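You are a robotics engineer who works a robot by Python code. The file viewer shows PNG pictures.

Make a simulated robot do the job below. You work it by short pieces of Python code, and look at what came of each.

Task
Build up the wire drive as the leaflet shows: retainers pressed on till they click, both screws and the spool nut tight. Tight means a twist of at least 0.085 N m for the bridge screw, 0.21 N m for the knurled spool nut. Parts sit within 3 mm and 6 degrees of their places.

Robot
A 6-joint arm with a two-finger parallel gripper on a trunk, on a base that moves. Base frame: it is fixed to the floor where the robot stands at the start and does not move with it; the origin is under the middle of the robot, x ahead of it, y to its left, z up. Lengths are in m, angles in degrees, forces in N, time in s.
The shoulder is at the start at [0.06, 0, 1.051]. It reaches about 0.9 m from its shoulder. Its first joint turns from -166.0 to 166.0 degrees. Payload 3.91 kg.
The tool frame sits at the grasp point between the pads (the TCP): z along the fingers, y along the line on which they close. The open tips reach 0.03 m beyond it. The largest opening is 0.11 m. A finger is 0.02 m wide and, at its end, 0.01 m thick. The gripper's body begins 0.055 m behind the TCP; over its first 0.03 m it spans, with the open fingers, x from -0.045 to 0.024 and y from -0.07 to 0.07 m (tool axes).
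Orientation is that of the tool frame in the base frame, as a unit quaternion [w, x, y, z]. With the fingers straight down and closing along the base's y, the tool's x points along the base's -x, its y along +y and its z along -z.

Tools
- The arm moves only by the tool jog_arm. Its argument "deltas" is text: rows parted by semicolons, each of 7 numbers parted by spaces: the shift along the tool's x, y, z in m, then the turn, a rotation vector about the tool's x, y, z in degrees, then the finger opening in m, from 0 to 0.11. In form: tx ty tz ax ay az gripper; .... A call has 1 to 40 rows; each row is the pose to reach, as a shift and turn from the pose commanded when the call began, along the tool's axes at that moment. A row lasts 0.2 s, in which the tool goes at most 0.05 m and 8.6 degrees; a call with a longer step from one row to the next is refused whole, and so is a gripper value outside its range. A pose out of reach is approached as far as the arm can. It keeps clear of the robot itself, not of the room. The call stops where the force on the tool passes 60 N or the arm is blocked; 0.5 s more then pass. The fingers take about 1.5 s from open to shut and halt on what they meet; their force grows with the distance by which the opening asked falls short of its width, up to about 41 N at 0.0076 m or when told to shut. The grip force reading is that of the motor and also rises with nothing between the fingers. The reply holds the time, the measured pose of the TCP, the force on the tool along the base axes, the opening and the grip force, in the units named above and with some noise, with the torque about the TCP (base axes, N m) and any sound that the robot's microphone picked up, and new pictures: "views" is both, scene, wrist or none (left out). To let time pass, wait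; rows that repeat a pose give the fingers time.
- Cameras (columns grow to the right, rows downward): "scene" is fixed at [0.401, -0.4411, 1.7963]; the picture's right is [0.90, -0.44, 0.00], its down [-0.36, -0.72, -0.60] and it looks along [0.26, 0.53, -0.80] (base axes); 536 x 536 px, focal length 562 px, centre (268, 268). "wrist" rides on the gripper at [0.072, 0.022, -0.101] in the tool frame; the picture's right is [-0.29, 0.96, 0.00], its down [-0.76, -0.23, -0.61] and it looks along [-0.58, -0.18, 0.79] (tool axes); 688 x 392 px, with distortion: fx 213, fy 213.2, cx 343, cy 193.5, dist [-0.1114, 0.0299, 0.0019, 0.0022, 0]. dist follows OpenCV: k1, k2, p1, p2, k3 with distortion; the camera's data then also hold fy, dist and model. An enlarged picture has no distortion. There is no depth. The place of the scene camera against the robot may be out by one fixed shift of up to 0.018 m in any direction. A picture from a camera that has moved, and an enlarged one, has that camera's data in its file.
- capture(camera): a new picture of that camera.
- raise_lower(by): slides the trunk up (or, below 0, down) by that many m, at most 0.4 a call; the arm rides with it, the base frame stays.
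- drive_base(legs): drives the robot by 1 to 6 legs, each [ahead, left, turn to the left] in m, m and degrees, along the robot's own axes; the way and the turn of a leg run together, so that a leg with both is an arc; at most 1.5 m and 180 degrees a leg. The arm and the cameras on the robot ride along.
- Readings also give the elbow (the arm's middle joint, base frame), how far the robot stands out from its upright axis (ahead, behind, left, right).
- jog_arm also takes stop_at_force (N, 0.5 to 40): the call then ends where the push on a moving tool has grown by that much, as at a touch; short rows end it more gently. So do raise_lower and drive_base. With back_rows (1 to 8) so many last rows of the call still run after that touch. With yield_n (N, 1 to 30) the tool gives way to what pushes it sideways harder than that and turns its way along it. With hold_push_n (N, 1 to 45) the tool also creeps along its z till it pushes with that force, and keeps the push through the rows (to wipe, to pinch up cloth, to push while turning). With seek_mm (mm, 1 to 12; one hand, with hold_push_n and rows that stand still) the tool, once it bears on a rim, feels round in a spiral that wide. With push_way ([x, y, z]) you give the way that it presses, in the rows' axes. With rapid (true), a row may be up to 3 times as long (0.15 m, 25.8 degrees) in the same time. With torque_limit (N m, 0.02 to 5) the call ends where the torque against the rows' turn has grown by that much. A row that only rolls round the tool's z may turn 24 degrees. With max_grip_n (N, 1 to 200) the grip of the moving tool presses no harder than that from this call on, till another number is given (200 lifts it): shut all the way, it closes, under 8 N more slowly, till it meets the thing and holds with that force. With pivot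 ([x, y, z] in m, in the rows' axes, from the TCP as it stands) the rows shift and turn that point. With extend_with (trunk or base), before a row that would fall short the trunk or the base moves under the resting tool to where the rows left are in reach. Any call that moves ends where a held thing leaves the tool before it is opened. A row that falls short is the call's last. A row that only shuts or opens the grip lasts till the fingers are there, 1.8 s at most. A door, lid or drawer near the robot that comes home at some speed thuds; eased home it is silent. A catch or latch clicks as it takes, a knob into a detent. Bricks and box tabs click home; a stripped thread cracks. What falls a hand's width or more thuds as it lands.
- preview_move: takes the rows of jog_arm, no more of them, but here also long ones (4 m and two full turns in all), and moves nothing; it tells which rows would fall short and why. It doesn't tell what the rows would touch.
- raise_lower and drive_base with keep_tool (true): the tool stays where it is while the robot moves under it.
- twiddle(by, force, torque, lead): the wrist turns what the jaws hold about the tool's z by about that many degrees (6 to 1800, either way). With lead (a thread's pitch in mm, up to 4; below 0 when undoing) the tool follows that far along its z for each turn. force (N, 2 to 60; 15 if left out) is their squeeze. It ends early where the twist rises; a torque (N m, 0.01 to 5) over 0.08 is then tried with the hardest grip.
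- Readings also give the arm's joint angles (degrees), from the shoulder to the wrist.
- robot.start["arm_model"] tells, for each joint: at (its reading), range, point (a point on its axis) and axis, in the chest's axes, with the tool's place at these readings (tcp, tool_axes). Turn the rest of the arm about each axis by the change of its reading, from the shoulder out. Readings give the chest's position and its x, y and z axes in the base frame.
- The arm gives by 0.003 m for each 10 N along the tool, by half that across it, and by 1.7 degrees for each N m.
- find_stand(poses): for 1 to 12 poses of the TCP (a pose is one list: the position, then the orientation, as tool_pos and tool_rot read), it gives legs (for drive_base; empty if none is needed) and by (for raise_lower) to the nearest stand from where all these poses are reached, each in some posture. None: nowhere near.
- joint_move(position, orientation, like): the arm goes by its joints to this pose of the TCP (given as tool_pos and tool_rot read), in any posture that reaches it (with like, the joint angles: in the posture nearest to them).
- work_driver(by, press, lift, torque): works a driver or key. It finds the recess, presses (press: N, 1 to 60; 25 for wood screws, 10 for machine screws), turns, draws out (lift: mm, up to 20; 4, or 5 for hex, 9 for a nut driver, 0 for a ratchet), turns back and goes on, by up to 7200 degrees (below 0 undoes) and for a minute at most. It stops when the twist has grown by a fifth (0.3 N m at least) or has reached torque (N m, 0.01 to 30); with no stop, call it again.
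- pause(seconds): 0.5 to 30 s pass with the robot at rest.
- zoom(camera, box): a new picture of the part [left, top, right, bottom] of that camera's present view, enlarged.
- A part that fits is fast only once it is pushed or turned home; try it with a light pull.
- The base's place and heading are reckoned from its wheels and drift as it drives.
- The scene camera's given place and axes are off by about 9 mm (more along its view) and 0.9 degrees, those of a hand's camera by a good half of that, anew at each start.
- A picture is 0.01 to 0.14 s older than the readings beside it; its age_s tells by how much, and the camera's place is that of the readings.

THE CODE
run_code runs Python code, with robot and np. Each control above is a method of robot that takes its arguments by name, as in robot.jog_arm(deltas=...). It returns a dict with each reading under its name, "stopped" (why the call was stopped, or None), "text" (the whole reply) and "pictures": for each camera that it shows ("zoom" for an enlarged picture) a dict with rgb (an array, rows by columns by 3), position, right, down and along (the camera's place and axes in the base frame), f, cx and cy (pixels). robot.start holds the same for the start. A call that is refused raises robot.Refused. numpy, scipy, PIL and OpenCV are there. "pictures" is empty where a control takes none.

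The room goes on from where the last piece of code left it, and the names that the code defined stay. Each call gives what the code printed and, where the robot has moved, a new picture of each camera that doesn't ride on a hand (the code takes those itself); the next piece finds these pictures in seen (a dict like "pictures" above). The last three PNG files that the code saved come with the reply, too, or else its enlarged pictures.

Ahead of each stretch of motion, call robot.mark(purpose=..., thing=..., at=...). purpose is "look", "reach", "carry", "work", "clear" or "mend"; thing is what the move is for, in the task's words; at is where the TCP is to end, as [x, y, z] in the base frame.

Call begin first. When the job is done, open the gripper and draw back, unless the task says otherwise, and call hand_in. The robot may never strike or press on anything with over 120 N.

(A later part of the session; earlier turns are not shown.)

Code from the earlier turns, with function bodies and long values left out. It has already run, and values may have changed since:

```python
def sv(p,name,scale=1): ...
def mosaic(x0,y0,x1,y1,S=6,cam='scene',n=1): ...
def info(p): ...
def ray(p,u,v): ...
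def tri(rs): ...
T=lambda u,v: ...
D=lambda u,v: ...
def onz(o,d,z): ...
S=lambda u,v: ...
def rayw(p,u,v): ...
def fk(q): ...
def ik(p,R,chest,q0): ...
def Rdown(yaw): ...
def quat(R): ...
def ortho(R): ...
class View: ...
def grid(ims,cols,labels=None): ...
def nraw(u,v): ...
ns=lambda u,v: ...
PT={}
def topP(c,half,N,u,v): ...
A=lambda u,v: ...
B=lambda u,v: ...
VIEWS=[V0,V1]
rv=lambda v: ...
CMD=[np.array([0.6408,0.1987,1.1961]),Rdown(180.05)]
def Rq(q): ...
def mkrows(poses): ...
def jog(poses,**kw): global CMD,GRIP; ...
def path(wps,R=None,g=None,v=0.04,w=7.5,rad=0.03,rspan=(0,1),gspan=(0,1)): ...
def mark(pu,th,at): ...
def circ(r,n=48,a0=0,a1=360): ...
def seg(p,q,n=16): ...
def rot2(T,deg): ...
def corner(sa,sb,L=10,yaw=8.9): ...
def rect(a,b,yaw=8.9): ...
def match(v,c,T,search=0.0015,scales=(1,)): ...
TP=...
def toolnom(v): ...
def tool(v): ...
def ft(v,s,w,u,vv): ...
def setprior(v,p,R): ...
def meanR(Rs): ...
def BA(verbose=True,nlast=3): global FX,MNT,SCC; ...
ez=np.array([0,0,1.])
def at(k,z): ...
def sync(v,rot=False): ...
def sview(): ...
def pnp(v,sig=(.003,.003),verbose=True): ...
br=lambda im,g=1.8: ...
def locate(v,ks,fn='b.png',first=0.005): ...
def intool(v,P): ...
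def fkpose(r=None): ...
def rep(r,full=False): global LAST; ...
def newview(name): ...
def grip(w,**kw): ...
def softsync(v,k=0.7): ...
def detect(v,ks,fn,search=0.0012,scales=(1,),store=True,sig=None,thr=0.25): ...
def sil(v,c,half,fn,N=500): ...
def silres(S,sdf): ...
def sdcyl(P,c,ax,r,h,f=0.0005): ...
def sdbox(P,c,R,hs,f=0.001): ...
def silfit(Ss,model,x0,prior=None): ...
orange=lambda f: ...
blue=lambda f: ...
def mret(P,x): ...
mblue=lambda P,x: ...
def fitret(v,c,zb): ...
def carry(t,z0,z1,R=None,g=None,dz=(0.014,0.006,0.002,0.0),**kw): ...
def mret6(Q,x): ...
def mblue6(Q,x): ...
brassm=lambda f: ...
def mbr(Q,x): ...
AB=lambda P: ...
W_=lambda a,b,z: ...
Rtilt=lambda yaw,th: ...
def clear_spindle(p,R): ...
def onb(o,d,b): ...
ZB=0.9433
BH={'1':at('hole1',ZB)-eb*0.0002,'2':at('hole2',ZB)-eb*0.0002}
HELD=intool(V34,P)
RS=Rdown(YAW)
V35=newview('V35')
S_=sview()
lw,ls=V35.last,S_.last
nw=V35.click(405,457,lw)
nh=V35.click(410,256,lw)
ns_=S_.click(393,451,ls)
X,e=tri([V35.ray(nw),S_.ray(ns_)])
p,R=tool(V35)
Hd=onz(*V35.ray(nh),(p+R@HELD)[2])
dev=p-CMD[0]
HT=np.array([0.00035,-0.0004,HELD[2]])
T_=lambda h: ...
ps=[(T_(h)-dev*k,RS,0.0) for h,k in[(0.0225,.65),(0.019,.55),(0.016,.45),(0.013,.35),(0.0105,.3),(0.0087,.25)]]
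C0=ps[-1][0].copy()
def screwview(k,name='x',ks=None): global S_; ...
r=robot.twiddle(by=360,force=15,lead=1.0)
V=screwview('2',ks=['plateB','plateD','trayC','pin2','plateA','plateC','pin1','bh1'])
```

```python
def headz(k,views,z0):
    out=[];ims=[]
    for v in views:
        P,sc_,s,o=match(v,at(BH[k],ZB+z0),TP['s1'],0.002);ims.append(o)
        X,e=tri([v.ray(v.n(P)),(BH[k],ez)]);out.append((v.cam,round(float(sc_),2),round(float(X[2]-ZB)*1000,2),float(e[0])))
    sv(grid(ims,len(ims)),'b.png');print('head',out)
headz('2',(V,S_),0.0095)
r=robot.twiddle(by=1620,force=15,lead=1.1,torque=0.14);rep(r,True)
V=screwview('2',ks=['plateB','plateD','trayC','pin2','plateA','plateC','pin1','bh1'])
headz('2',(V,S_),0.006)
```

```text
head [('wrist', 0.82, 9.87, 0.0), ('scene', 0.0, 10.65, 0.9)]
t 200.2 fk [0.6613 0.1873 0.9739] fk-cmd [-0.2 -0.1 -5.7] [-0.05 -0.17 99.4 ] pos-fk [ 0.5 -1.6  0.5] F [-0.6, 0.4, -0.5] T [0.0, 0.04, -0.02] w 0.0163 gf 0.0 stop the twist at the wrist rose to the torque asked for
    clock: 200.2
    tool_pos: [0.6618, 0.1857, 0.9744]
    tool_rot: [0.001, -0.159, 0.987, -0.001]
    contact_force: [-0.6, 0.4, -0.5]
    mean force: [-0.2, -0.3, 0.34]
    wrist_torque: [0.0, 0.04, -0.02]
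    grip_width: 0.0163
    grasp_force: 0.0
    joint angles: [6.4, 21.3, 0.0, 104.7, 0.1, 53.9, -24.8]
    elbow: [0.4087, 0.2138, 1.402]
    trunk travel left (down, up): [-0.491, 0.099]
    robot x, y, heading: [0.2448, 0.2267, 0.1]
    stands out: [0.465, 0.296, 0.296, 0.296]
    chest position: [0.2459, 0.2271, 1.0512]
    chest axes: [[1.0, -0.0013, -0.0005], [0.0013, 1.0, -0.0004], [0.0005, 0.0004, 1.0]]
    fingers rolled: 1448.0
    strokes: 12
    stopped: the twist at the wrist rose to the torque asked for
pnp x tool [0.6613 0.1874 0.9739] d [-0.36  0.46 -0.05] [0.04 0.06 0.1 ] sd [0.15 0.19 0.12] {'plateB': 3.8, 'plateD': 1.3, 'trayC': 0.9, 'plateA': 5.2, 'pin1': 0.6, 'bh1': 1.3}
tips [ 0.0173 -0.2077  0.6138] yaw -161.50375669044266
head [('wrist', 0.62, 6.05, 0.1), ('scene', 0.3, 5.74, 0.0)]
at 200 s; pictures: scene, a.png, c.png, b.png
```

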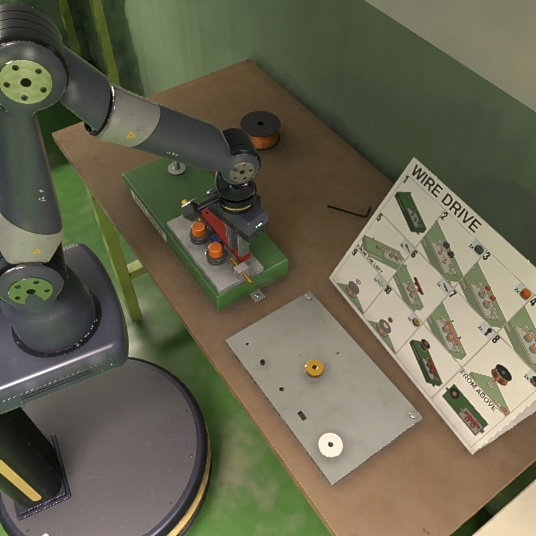

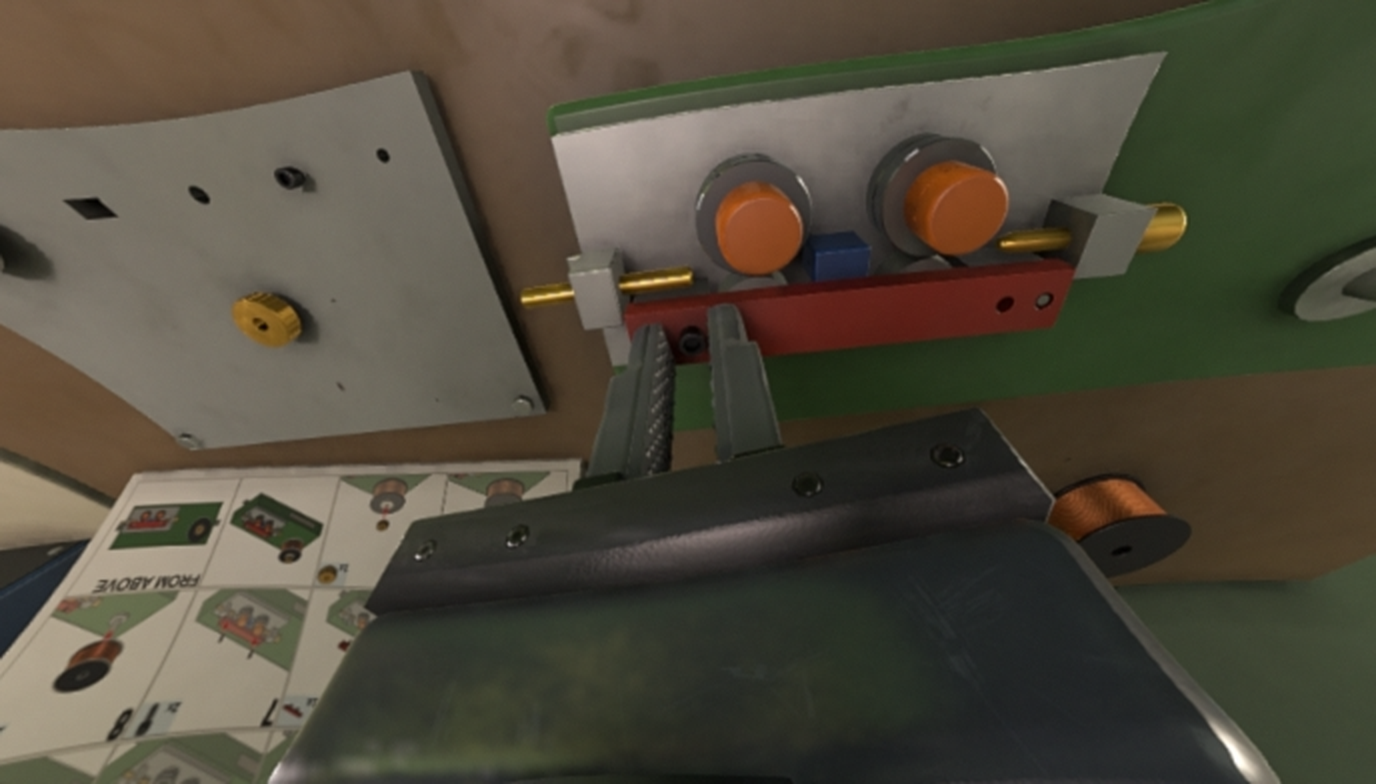

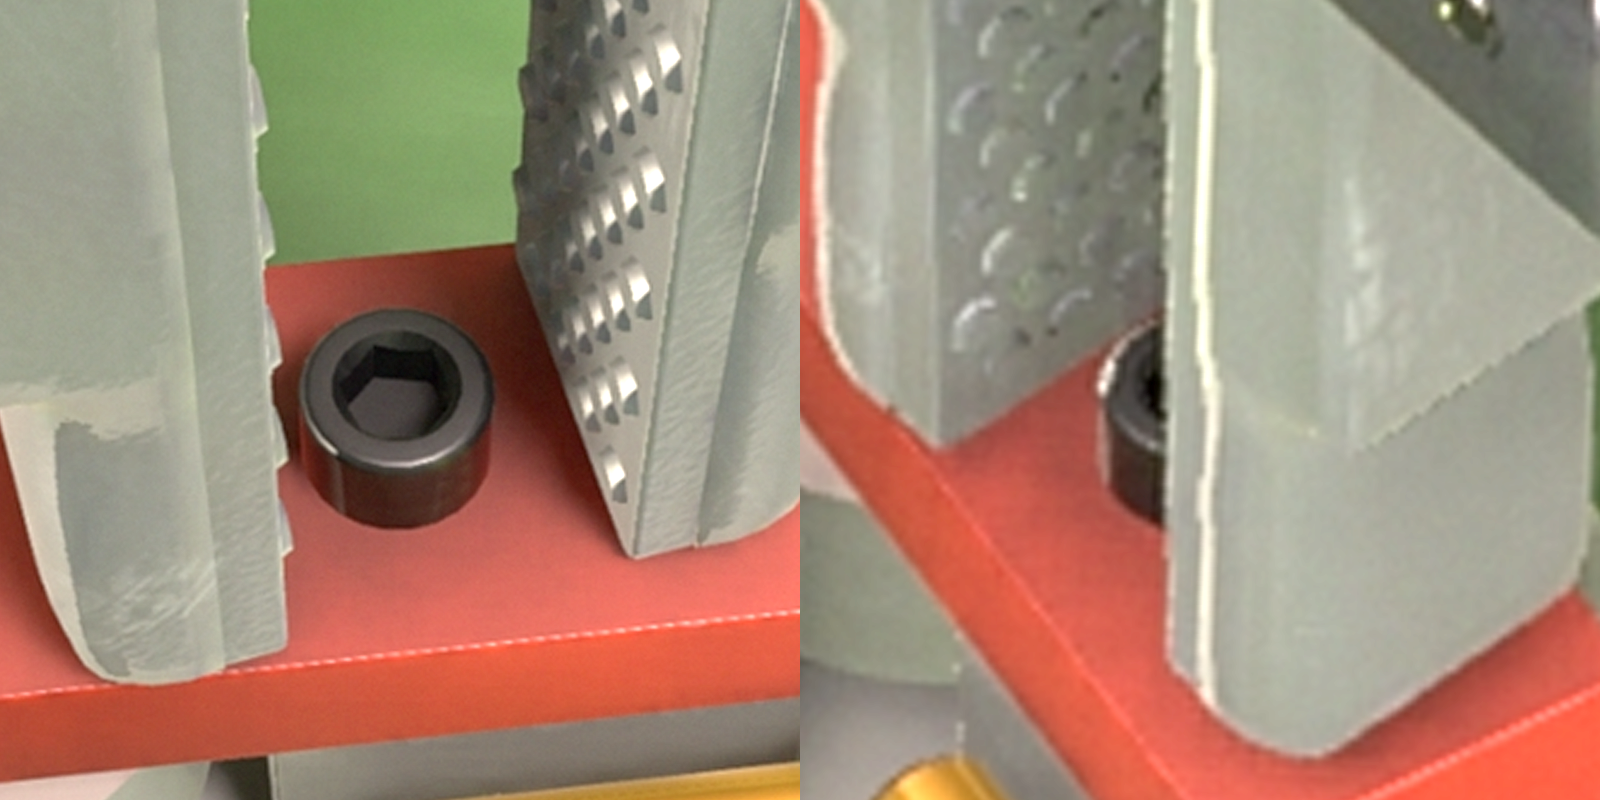

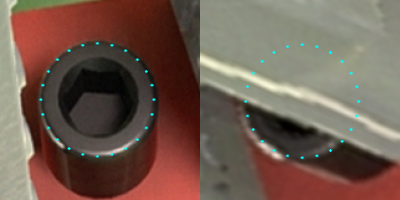

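```python
def hexang(v,k,z=0.006):
    best=[]
    P=match(v,at(BH[k],ZB+z),TP['s1'],0.001)[0]
    im=v.top(P-0.0004*ez,0.006,400);return br(im,3)
h0=hexang(V,'2');V.top(PT['spool'],0.06,60);V36=V;V36.name='V36'
CMD=[np.array([0.6613,0.1874,0.9741]),Rdown(198.5)];GRIP=0.0163
c=CMD[0]+0.0013*ez
r=jog([(c,CMD[1],0.0163),(c,CMD[1],0.0)],max_grip_n=200)
r=jog([(c,Rdown(198.5-a),0.0) for a in np.arange(1,21)*0.8],torque_limit=0.13)
CMD=[c,Rdown(np.degrees(np.arctan2(*fkpose()[1][1::-1,0])))]
V=screwview('2',ks=['plateB','trayA','trayC','s2','nut','pin1','bh1'])
sv(grid([h0,hexang(V,'2')],2),'b.png')
```

```text
t 200.9 fk [0.6604 0.1884 0.9758] fk-cmd [-0.9  1.   0.4] [ 0.02 -0.02  0.17] pos-fk [ 0.1 -0.9 -0.3] F [0.2, -1.1, 0.6] T [0.0, -0.01, 0.18] w 0.0081 gf 41.1 stop None
t 206.4 fk [0.661  0.1883 0.9761] fk-cmd [-0.3  0.9  0.7] [0.19 0.06 0.86] pos-fk [-0.3 -0.7 -0.3] F [-1.0, -1.4, -0.4] T [0.02, -0.03, 0.18] w 0.0082 gf 41.3 stop None
pnp x tool [0.661  0.1881 0.9761] d [-0.07  0.03  0.05] [-0.03  0.07  0.02] sd [0.1  0.13 0.09] {'plateB': 2.0, 'trayA': 0.4, 'trayC': 0.6, 's2': 0.5, 'nut': 1.1, 'pin1': 0.3, 'bh1': 1.0}
tips [-0.2994  0.5123  2.8197] yaw -176.70425381822093
at 206 s; pictures: scene, a.png, c.png, b.png
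```

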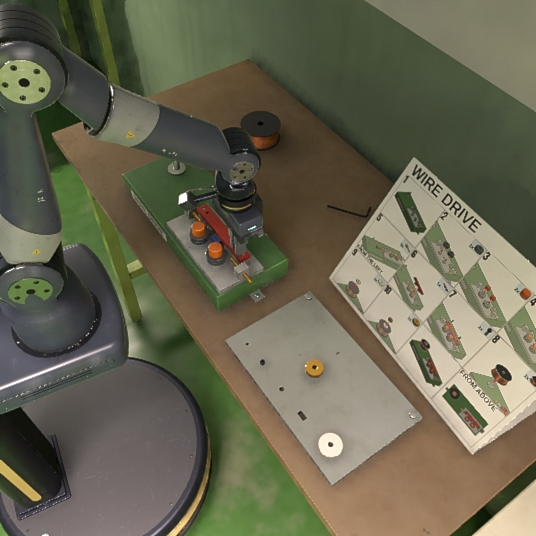

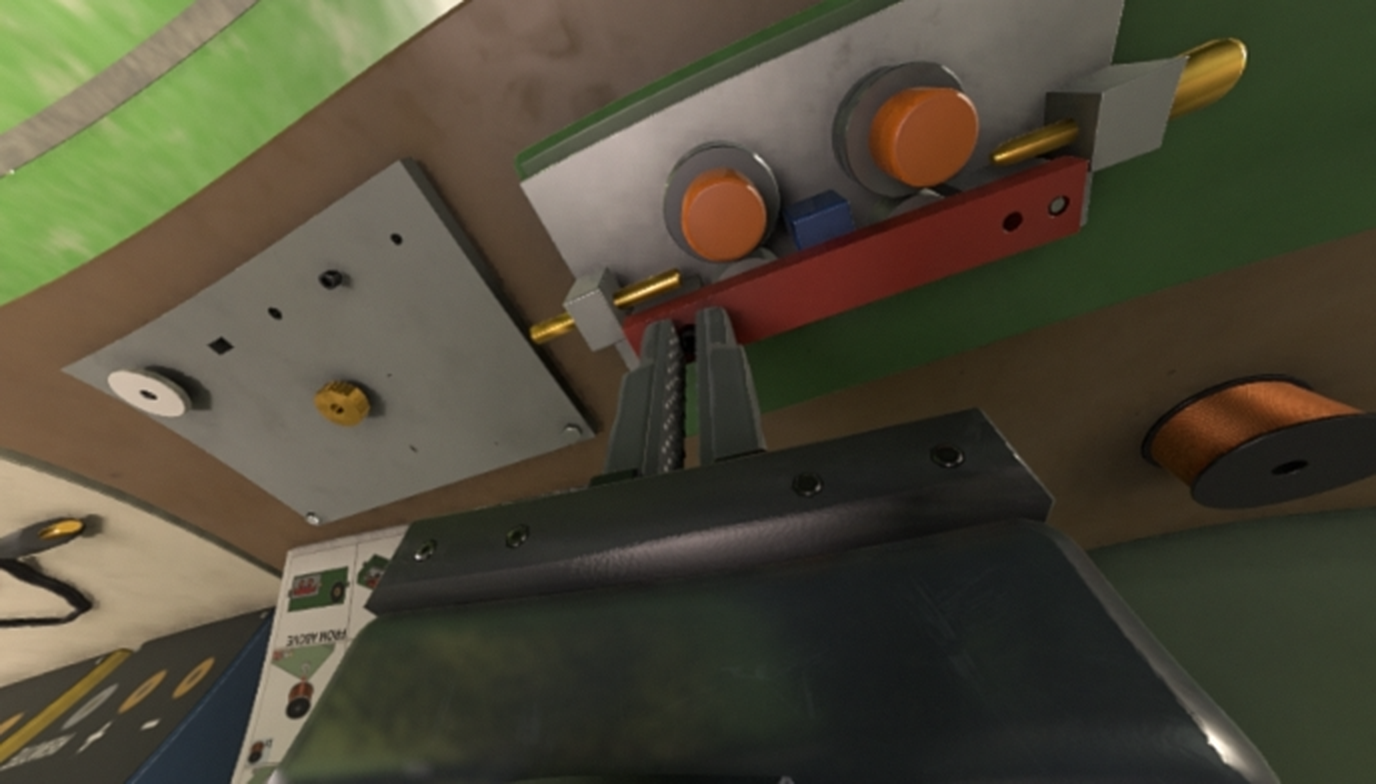

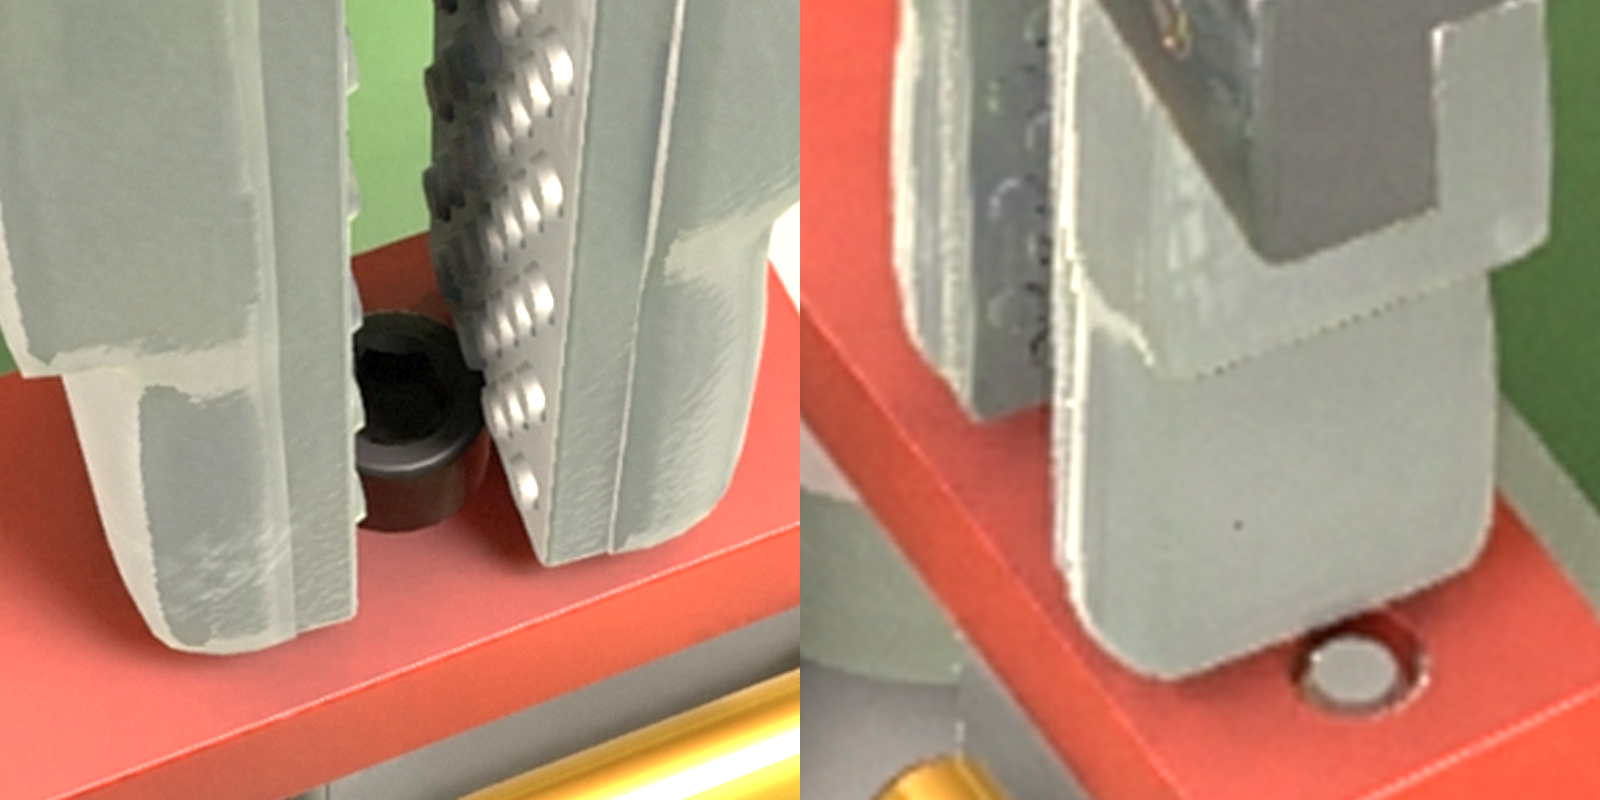

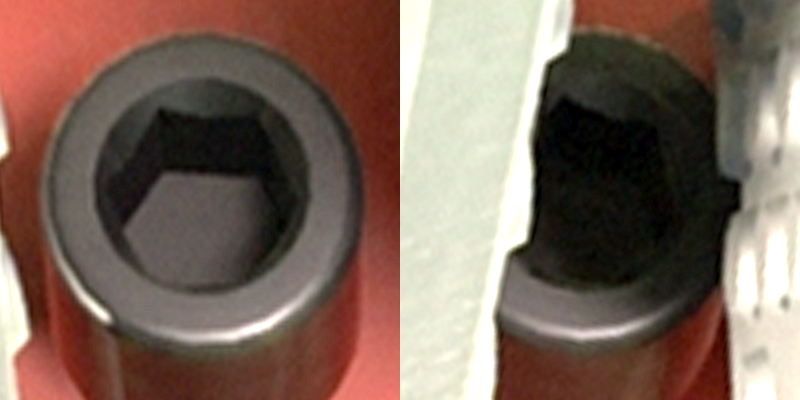

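```python
print(LAST['text'])
V37=V;V37.name='V37';detect(V37,['spool','washer','trayB','trayD'],'c.png',0.002,sig=0.0007);VIEWS.append(V37)
for k in('bh1','bh2'): V37.obs.pop(k,None);PT.pop(k)
BA();print(PT['spool'],PT['hole1'],BH['1']);PT['bh1'],PT['bh2']=BH['1'],BH['2']
CMD=[c+[-0.0002,0.0004,0.0003],Rdown(182.7)]
mark('clear','first bridge screw',CMD[0]);r=grip(0.022)
RS=Rdown(189.02)
g=at('s2',PT['s2'][2]+0.03-0.0045);mark('reach','second bridge screw',g)
r=jog(carry(g,1.025,1.01,RS,0.022,dz=(0.022,0.008,0.002,0.0),rad=0.035))
V38=newview('V38');sv(V38.raw,'a.png',2)
locate(V38,['s2','trayA','trayB','washer','nut'])
e=intool(V38,PT['s2']);print(e*1000)
```

```text
clock: 206.4
tool_pos: [0.6607, 0.1876, 0.9758]
tool_rot: [0.0, -0.027, 1.0, 0.002]
contact_force: [-1.0, -1.4, -0.4]
wrist_torque: [0.02, -0.03, 0.18]
grip_width: 0.0082
grasp_force: 41.3
joint angles: [6.3, 21.1, 0.0, 104.5, 0.2, 54.5, -9.7]
elbow: [0.408, 0.2148, 1.4021]
joints allow a turn about the tool's z of: [180.0, -160.0]
trunk travel left (down, up): [-0.491, 0.099]
robot x, y, heading: [0.2448, 0.2266, 0.1]
stands out: [0.465, 0.296, 0.296, 0.296]
chest position: [0.2457, 0.227, 1.0513]
chest axes: [[1.0, -0.0014, -0.0003], [0.0014, 1.0, -0.0002], [0.0003, 0.0002, 1.0]]
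S 34 rms 0.56 {} 
V26 3 rms 0.33 {} [ 0.4  0.4 -0.6  0.2 -0.   0.5]
V29 7 rms 0.26 {} [ 0.2 -0.   0.1 -0.3 -0.1 -0.1]
V37 10 rms 0.61 {} [-0.1 -0.1  0.1  0.3  0.2  0.2]
MNT [-0.8 -0.2 -6.2  9.2 -6.4 -4.7] +- [0.1 0.4 0.6 0.6 0.6 0.7] SCC [  5.    0.8 -14.1   0.5 -17.7   9.3] FX [ 9.6603  0.5741 29.9131] pt sd [0.2 0.3 0.7]
[0.8862 0.5662 0.8944] [0.6429 0.3022 0.9334] [0.6429 0.3019 0.9433]
t 206.9 fk [0.6616 0.1882 0.9759] fk-cmd [0.5 0.4 0.2] [0.19 0.06 0.06] pos-fk [ 1.1 -0.2  0.5] F [-0.5, -0.3, 0.7] T [-0.01, -0.02, -0.01] w 0.0219 gf 0.1 stop None
    mean force: [-0.54, -0.23, 0.82]
t 210.1 fk [ 0.6171 -0.0131  0.8938] fk-cmd [-0.1  0.1 -2.1] [ 0.29 -0.11 -0.04] pos-fk [ 1.  -0.3 -0.8] F [0.1, 0.7, 0.0] T [0.01, 0.01, 0.01] w 0.0219 gf 0.1 stop None
pnp V38 tool [ 0.6171 -0.013   0.8941] d [-0.34  0.17  0.16] [0.02 0.03 0.  ] sd [0.1  0.1  0.15] {'s2': 0.1, 'trayA': 0.1, 'trayB': 0.3, 'washer': 0.4}
[-0.0014 -0.3688 23.714 ]
at 210 s; pictures: scene, c.png, a.png, b.png
```

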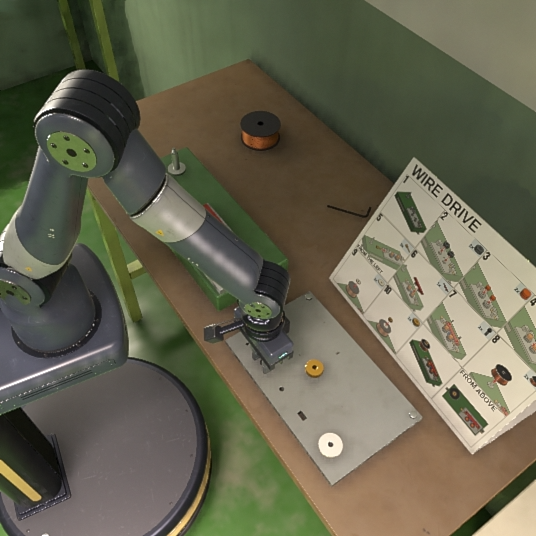

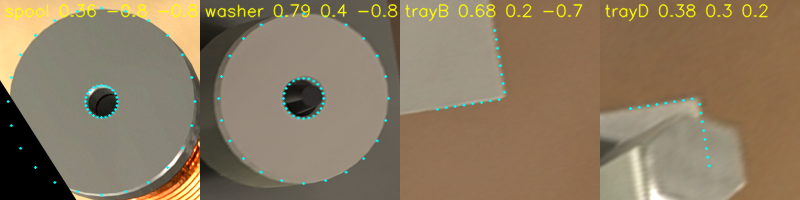

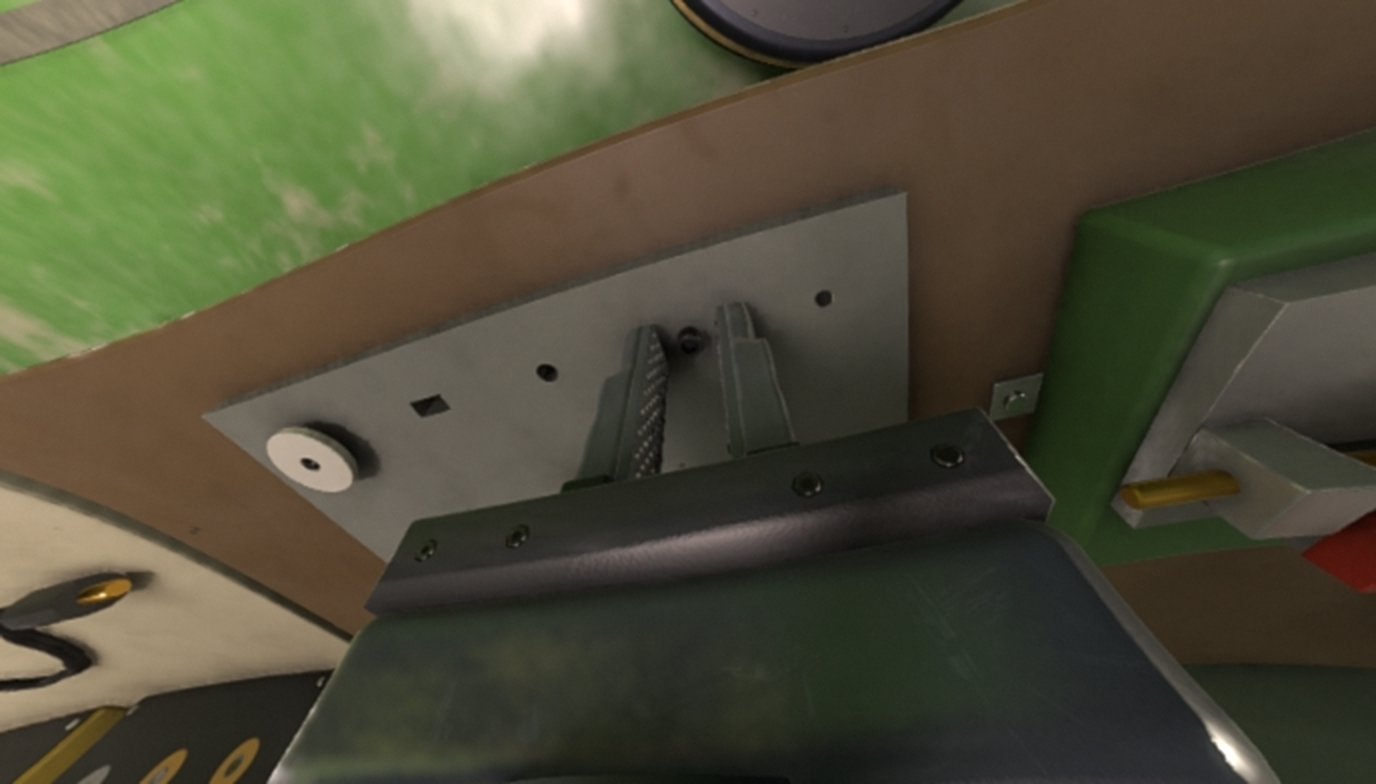

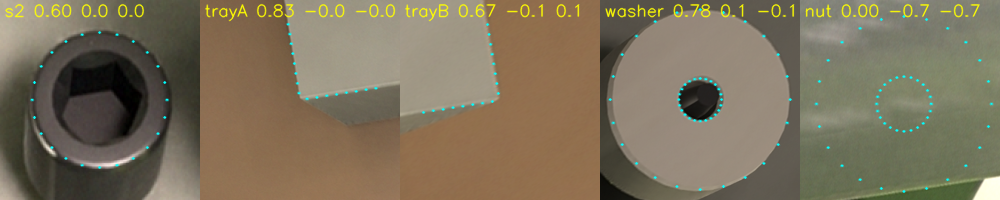

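```python
VIEWS.append(V38)
c=CMD[0]+ez*0.0012
r=jog([(c,CMD[1],0.018),(c,CMD[1],0.0)],max_grip_n=30)
assert 0.007<r['grip_width']<0.011
V39=newview('V39');locate(V39,['trayA','trayB','washer'])
P,sc_,s,o=match(V39,PT['s2'],TP['s1'],0.002);HELD=intool(V39,P);print(sc_,HELD*1000,(P-PT['s2'])*1000)
t=at(BH['1'],ZB+0.024)-RS@HELD
mark('carry','second bridge screw',t-0.0135*ez)
p0=CMD[0].copy();pre=[(p0+ez*d,CMD[1],0.0) for d in(0.004,0.011,0.021)]
CMD[0]=p0+ez*0.021;ps=carry(t,1.03,1.04,RS,0.0,rad=0.035);CMD[0]=p0
r=jog(pre+ps)
V40=newview('V40');sv(V40.raw,'a.png',2)
L1=['plateA','plateB','plateC','pin1','pin2','inlet','spindle']
locate(V40,L1)
p,R=tool(V40);S_=sview();P=p+R@HELD;print(AB(P-BH['1'])*1000)
sv(grid([br(v.look(P-0.014*ez,0.02,800),2) for v in(V40,S_)],2),'c.png')
```

```text
t 211.2 fk [ 0.6178 -0.0136  0.8952] fk-cmd [ 0.6 -0.4 -1.9] [ 0.3  -0.11 -0.04] pos-fk [-0.1 -0.4 -0.7] F [0.0, -0.3, 0.1] T [0.01, 0.0, -0.01] w 0.009 gf 27.4 stop None
pnp V39 tool [ 0.617  -0.0135  0.895 ] d [-0.54  0.31 -0.22] [-0.03  0.03 -0.03] sd [0.1  0.25 0.3 ] {'trayA': 0.0, 'trayB': 0.3, 'washer': 0.3}
0.46488677596301814 [-0.1773 -0.3031 24.6328] [ 0.0201 -0.4488  0.    ]
t 215.3 fk [0.6415 0.3017 0.9919] fk-cmd [-1.2 -0.5 -0.1] [ 0.37 -0.05 -0.07] pos-fk [ 1.5 -0.2 -0.6] F [-0.6, 0.3, 0.3] T [0.04, -0.01, -0.01] w 0.009 gf 27.2 stop None
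pnp V40 tool [0.6416 0.3016 0.9914] d [-0.29 -0.08 -0.4 ] [-0.05 -0.08  0.02] sd [0.12 0.09 0.07] {'plateA': 3.0, 'plateB': 0.6, 'plateC': 0.9, 'pin1': 0.9, 'pin2': 0.8, 'inlet': 0.5, 'spindle': 0.2}
[-1.1916 -0.3442 23.4653]
at 215 s; pictures: scene, a.png, b.png, c.png
```

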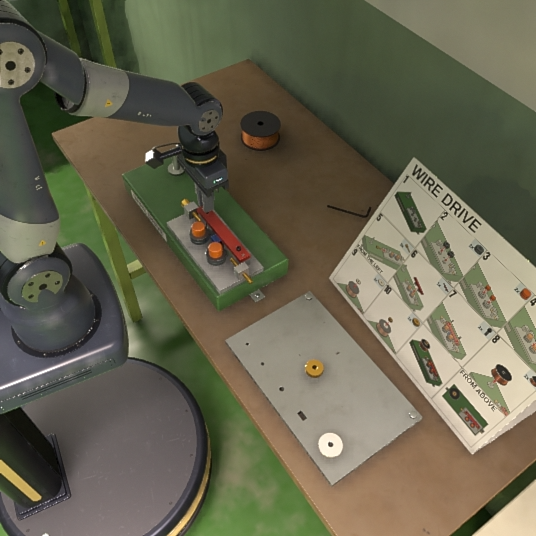

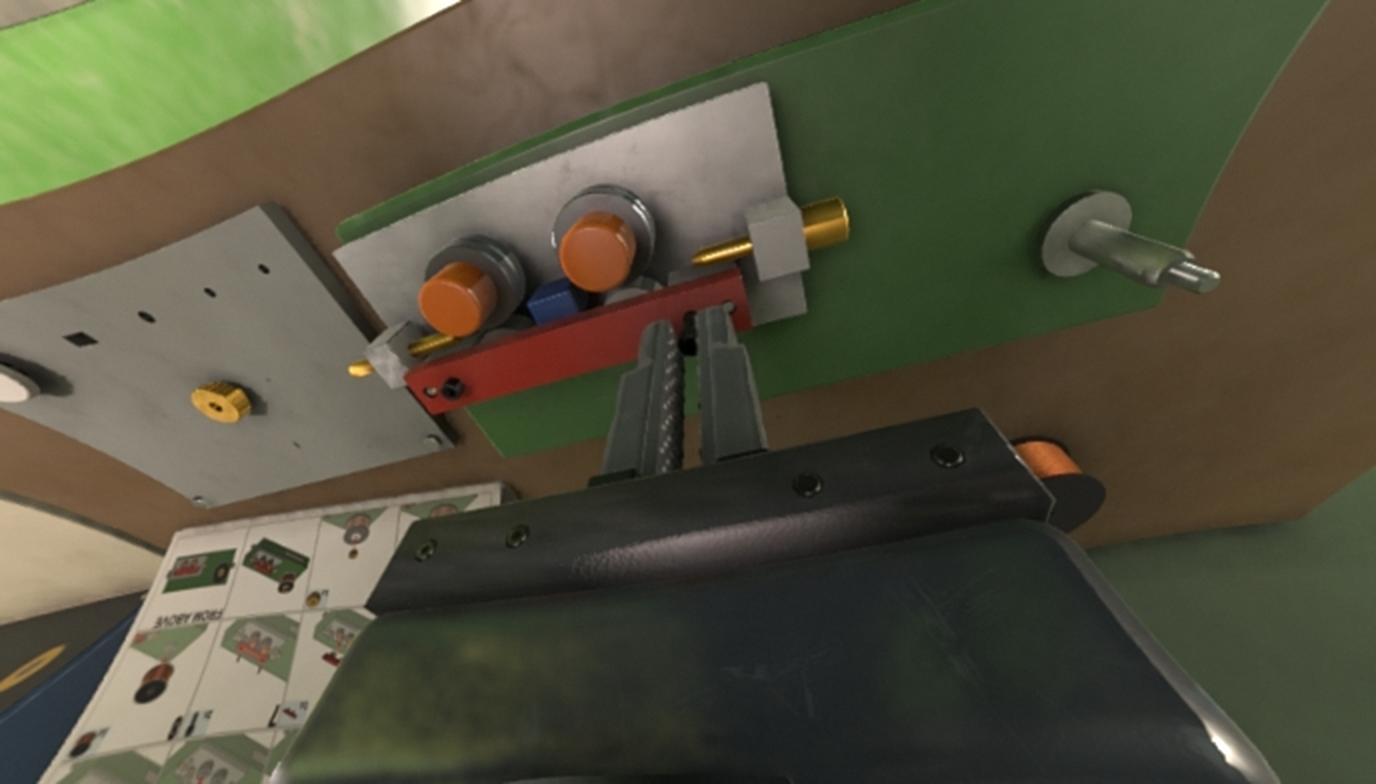

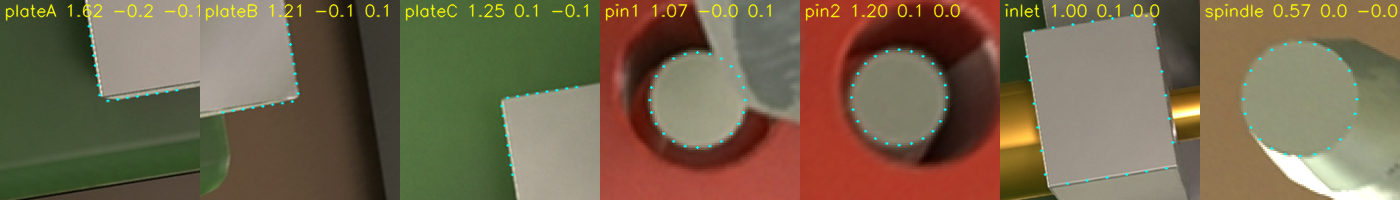

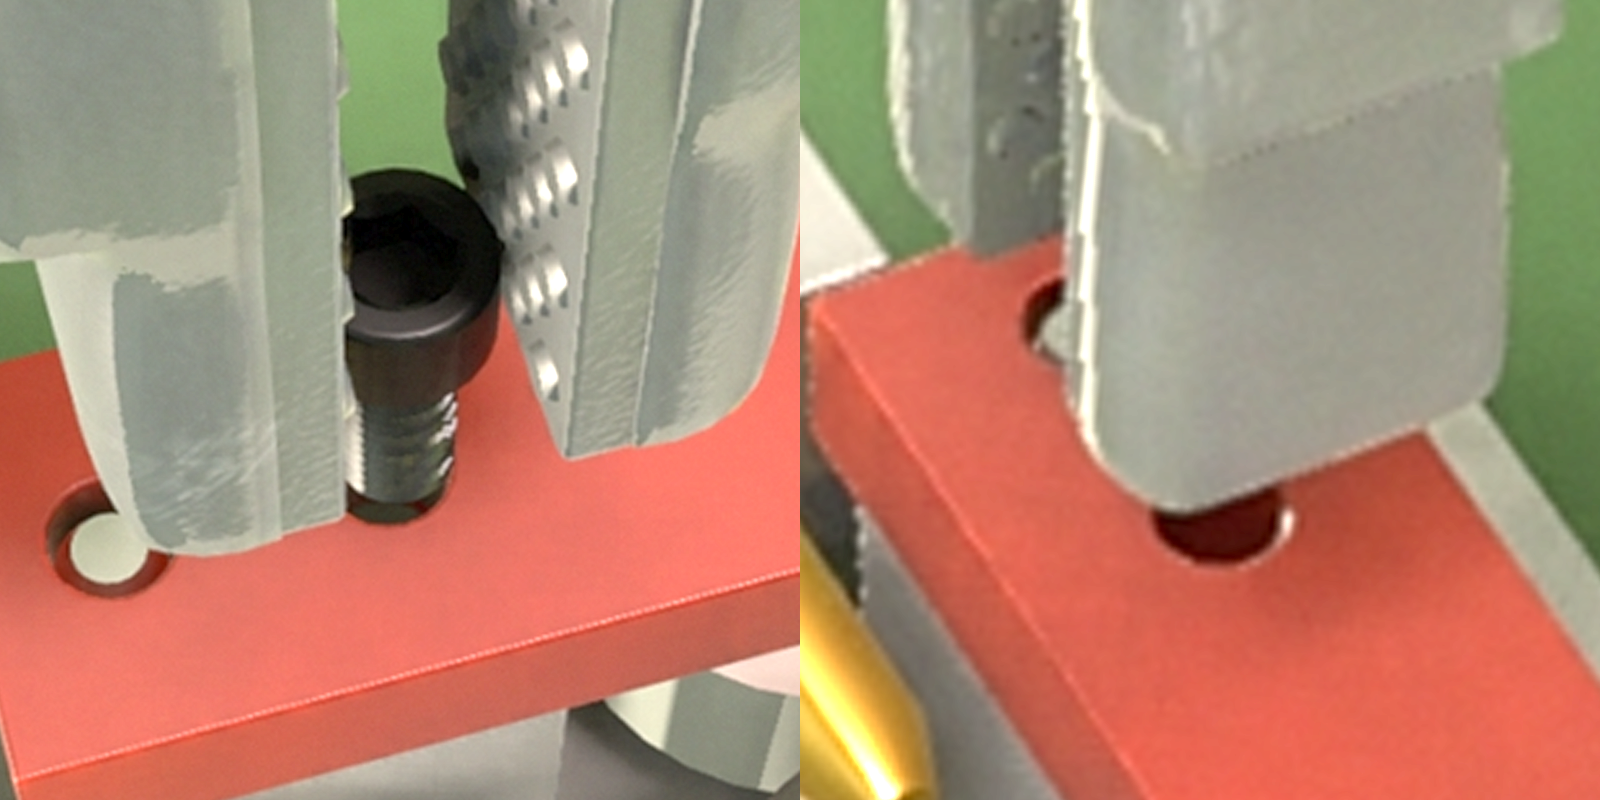

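```python
lw=V40.last
X=onz(*V40.ray(V40.click(400,457,lw)),P[2]-0.0188);Hd=onz(*V40.ray(V40.click(406,253,lw)),P[2])
print(AB(X-BH['1'])*1000,intool(V40,X)*1000,intool(V40,Hd)*1000)
Q,sc_,_,_=match(S_,BH['1'],TP['bh1'],0.001);print(sc_,AB(Q-BH['1'])*1000)
detect(V40,['collar'],None,0.001,sig=0.001);VIEWS.append(V40);V40.look(PT['inlet']-0.012*ez,0.04,50)
CMD[1]=rv(np.radians([0.22,-0.08,0]))@CMD[1]
dev=p-CMD[0];dev[2]=0
HT=np.r_[0.8*intool(V40,X)[:2]+0.2*HELD[:2],HELD[2]]
T_=lambda h:at(BH['1'],ZB+h)-RS@HT
ps=[(T_(h)-dev*k,RS,0.0) for h,k in[(0.022,.75),(0.019,.6),(0.016,.5),(0.013,.4),(0.011,.35),(0.0101,.3)]]
C0=ps[-1][0].copy()
r=jog(ps,stop_at_force=6)
V=screwview('1',ks=L1)
```

```text
[-1.8488 -0.1531  4.6653] [ 0.5255 -0.1956 43.4319] [-0.1493 -0.5842 24.6315]
0.5163129853589113 [0.0683 0.3646 0.    ]
t 216.8 fk [0.6428 0.3019 0.979 ] fk-cmd [-0.8 -0.5  1. ] [ 0.36 -0.05 -0.08] pos-fk [ 1.7  0.9 -0.4] F [-1.5, 0.8, 1.1] T [-0.01, 0.06, 0.0] w 0.009 gf 27.5 stop None
pnp x tool [0.6428 0.3021 0.9789] d [-0.69 -0.04 -0.21] [-0.04 -0.09  0.02] sd [0.1  0.08 0.06] {'plateA': 3.1, 'plateB': 0.7, 'plateC': 1.1, 'pin1': 1.5, 'pin2': 0.8, 'inlet': 0.6, 'spindle': 0.2}
tips [-0.0701  0.3726  5.6119] yaw -171.04841489871154
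at 217 s; pictures: scene, a.png, b.png, c.png
```

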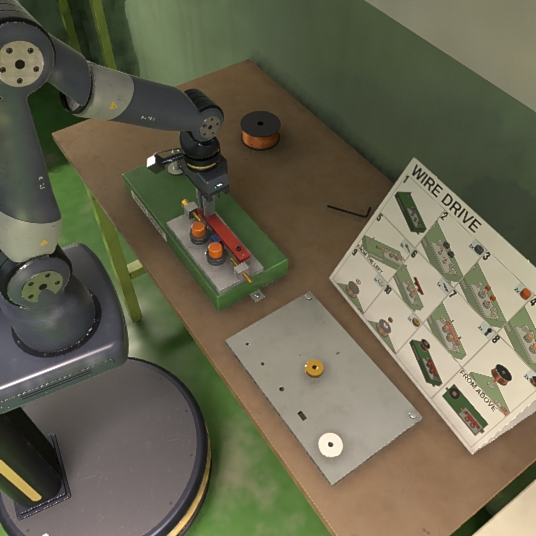

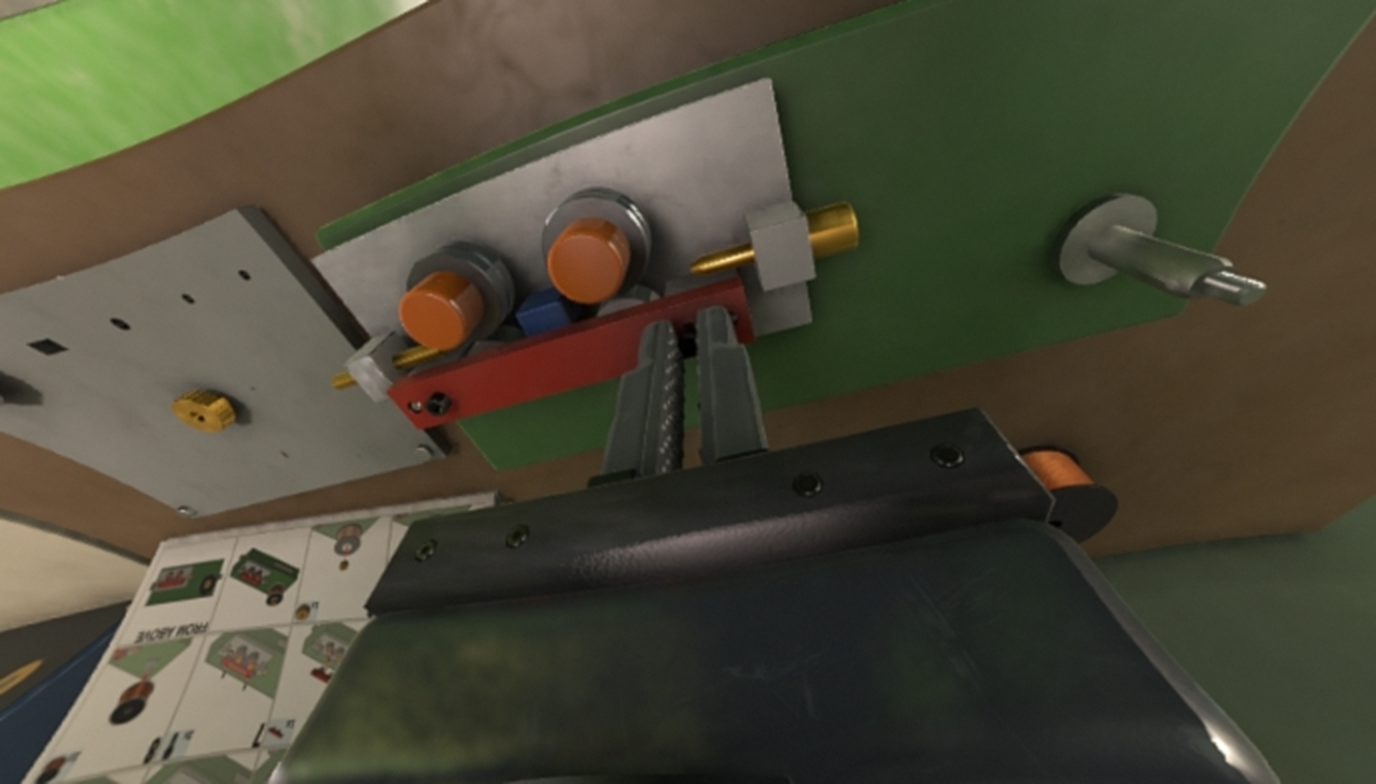

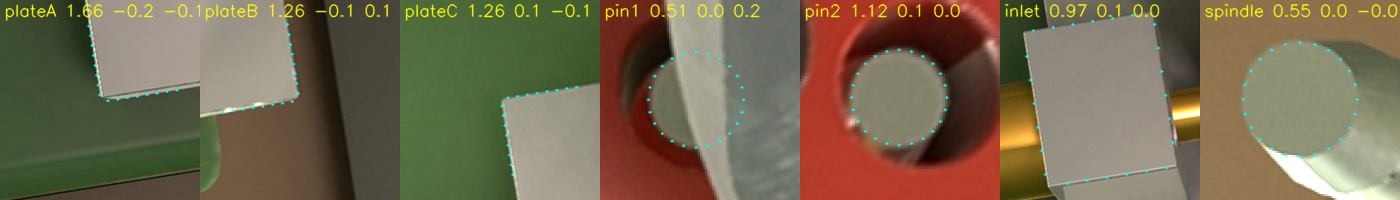

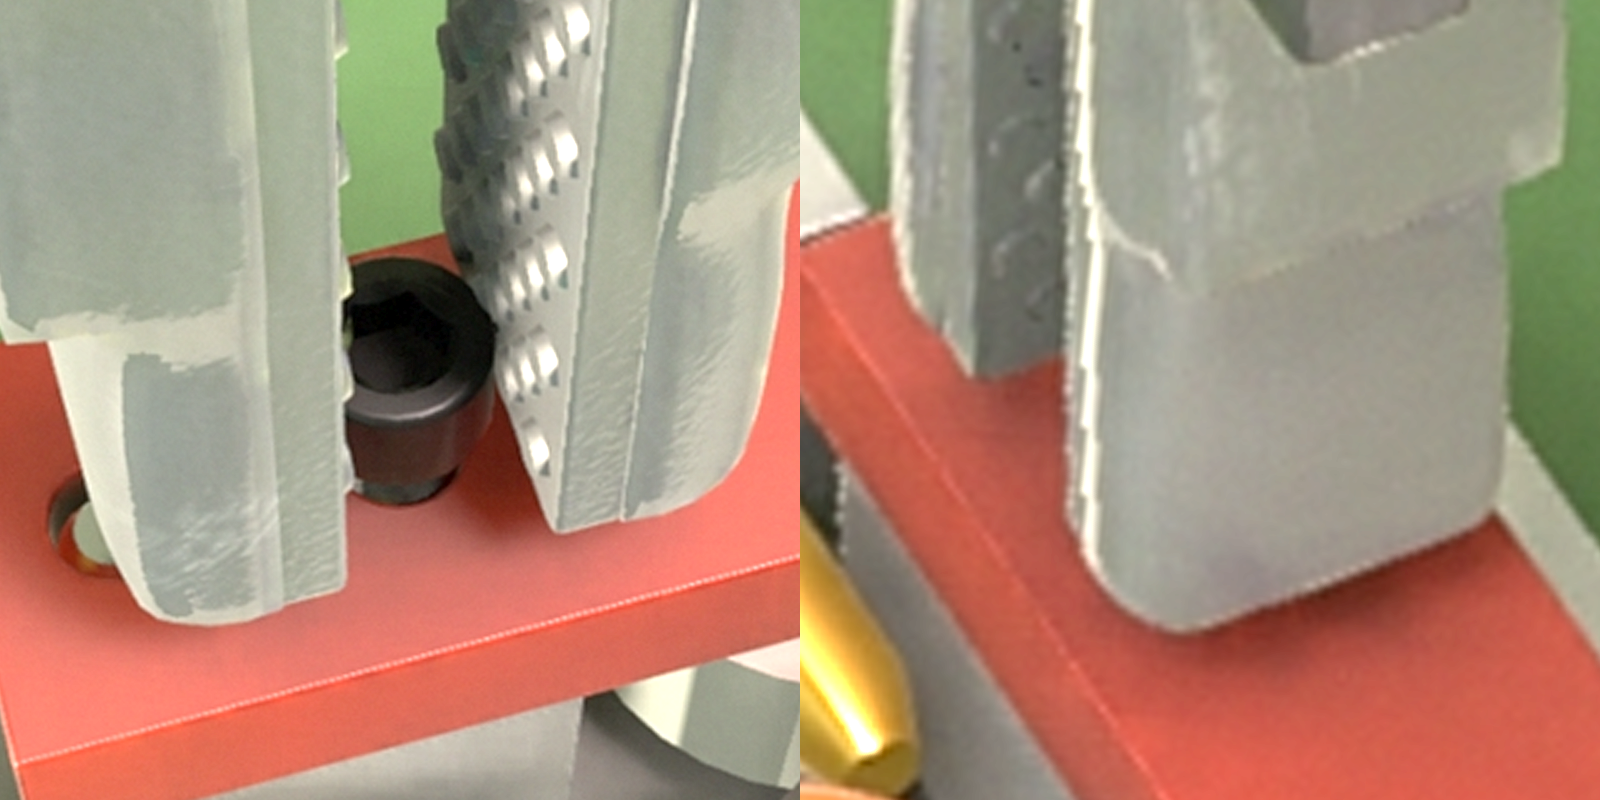

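```python
mark('work','second bridge screw',at(C0,0.9753))
r=robot.twiddle(by=1800,force=15,lead=0.6,torque=0.15);rep(r,True)
V=screwview('1',ks=L1)
headz('1',(V,S_),0.006)
```

```text
t 273.6 fk [0.6425 0.3028 0.9744] fk-cmd [-1.2  0.4 -3.6] [  -0.17    1.43 -141.21] pos-fk [ 1.1 -0.9  0.1] F [0.9, -0.8, -0.3] T [0.05, -0.01, -0.02] w 0.017 gf 0.1 stop None
    clock: 273.6
    tool_pos: [0.6436, 0.3019, 0.9745]
    tool_rot: [-0.009, 0.914, 0.405, 0.0]
    contact_force: [0.9, -0.8, -0.3]
    mean force: [0.25, 0.13, -0.75]
    wrist_torque: [0.05, -0.01, -0.02]
    grip_width: 0.017
    grasp_force: 0.1
    joint angles: [-12.0, 19.8, 0.0, 106.7, 1.3, 53.8, 143.5]
    elbow: [0.3964, 0.2463, 1.4046]
    trunk travel left (down, up): [-0.491, 0.099]
    robot x, y, heading: [0.2448, 0.2266, 0.1]
    stands out: [0.49, 0.296, 0.296, 0.296]
    chest position: [0.2455, 0.2279, 1.0514]
    chest axes: [[1.0, -0.0014, -0.0005], [0.0014, 1.0, -0.0006], [0.0005, 0.0006, 1.0]]
    fingers rolled: 1580.0
    strokes: 10
pnp x tool [0.6432 0.3024 0.9749] d [ 0.49 -0.04  0.28] [ 0.   -0.07 -0.05] sd [0.18 0.14 0.36] {'plateA': 0.1, 'plateC': 0.3, 'pin1': 1.4, 'inlet': 1.4}
tips [0.2319 0.9855 1.584 ] yaw 47.764919353387484
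head [('wrist', 0.95, 6.75, 0.1), ('scene', 0.6, 6.55, 0.0)]
at 274 s; pictures: scene, a.png, c.png, b.png
```

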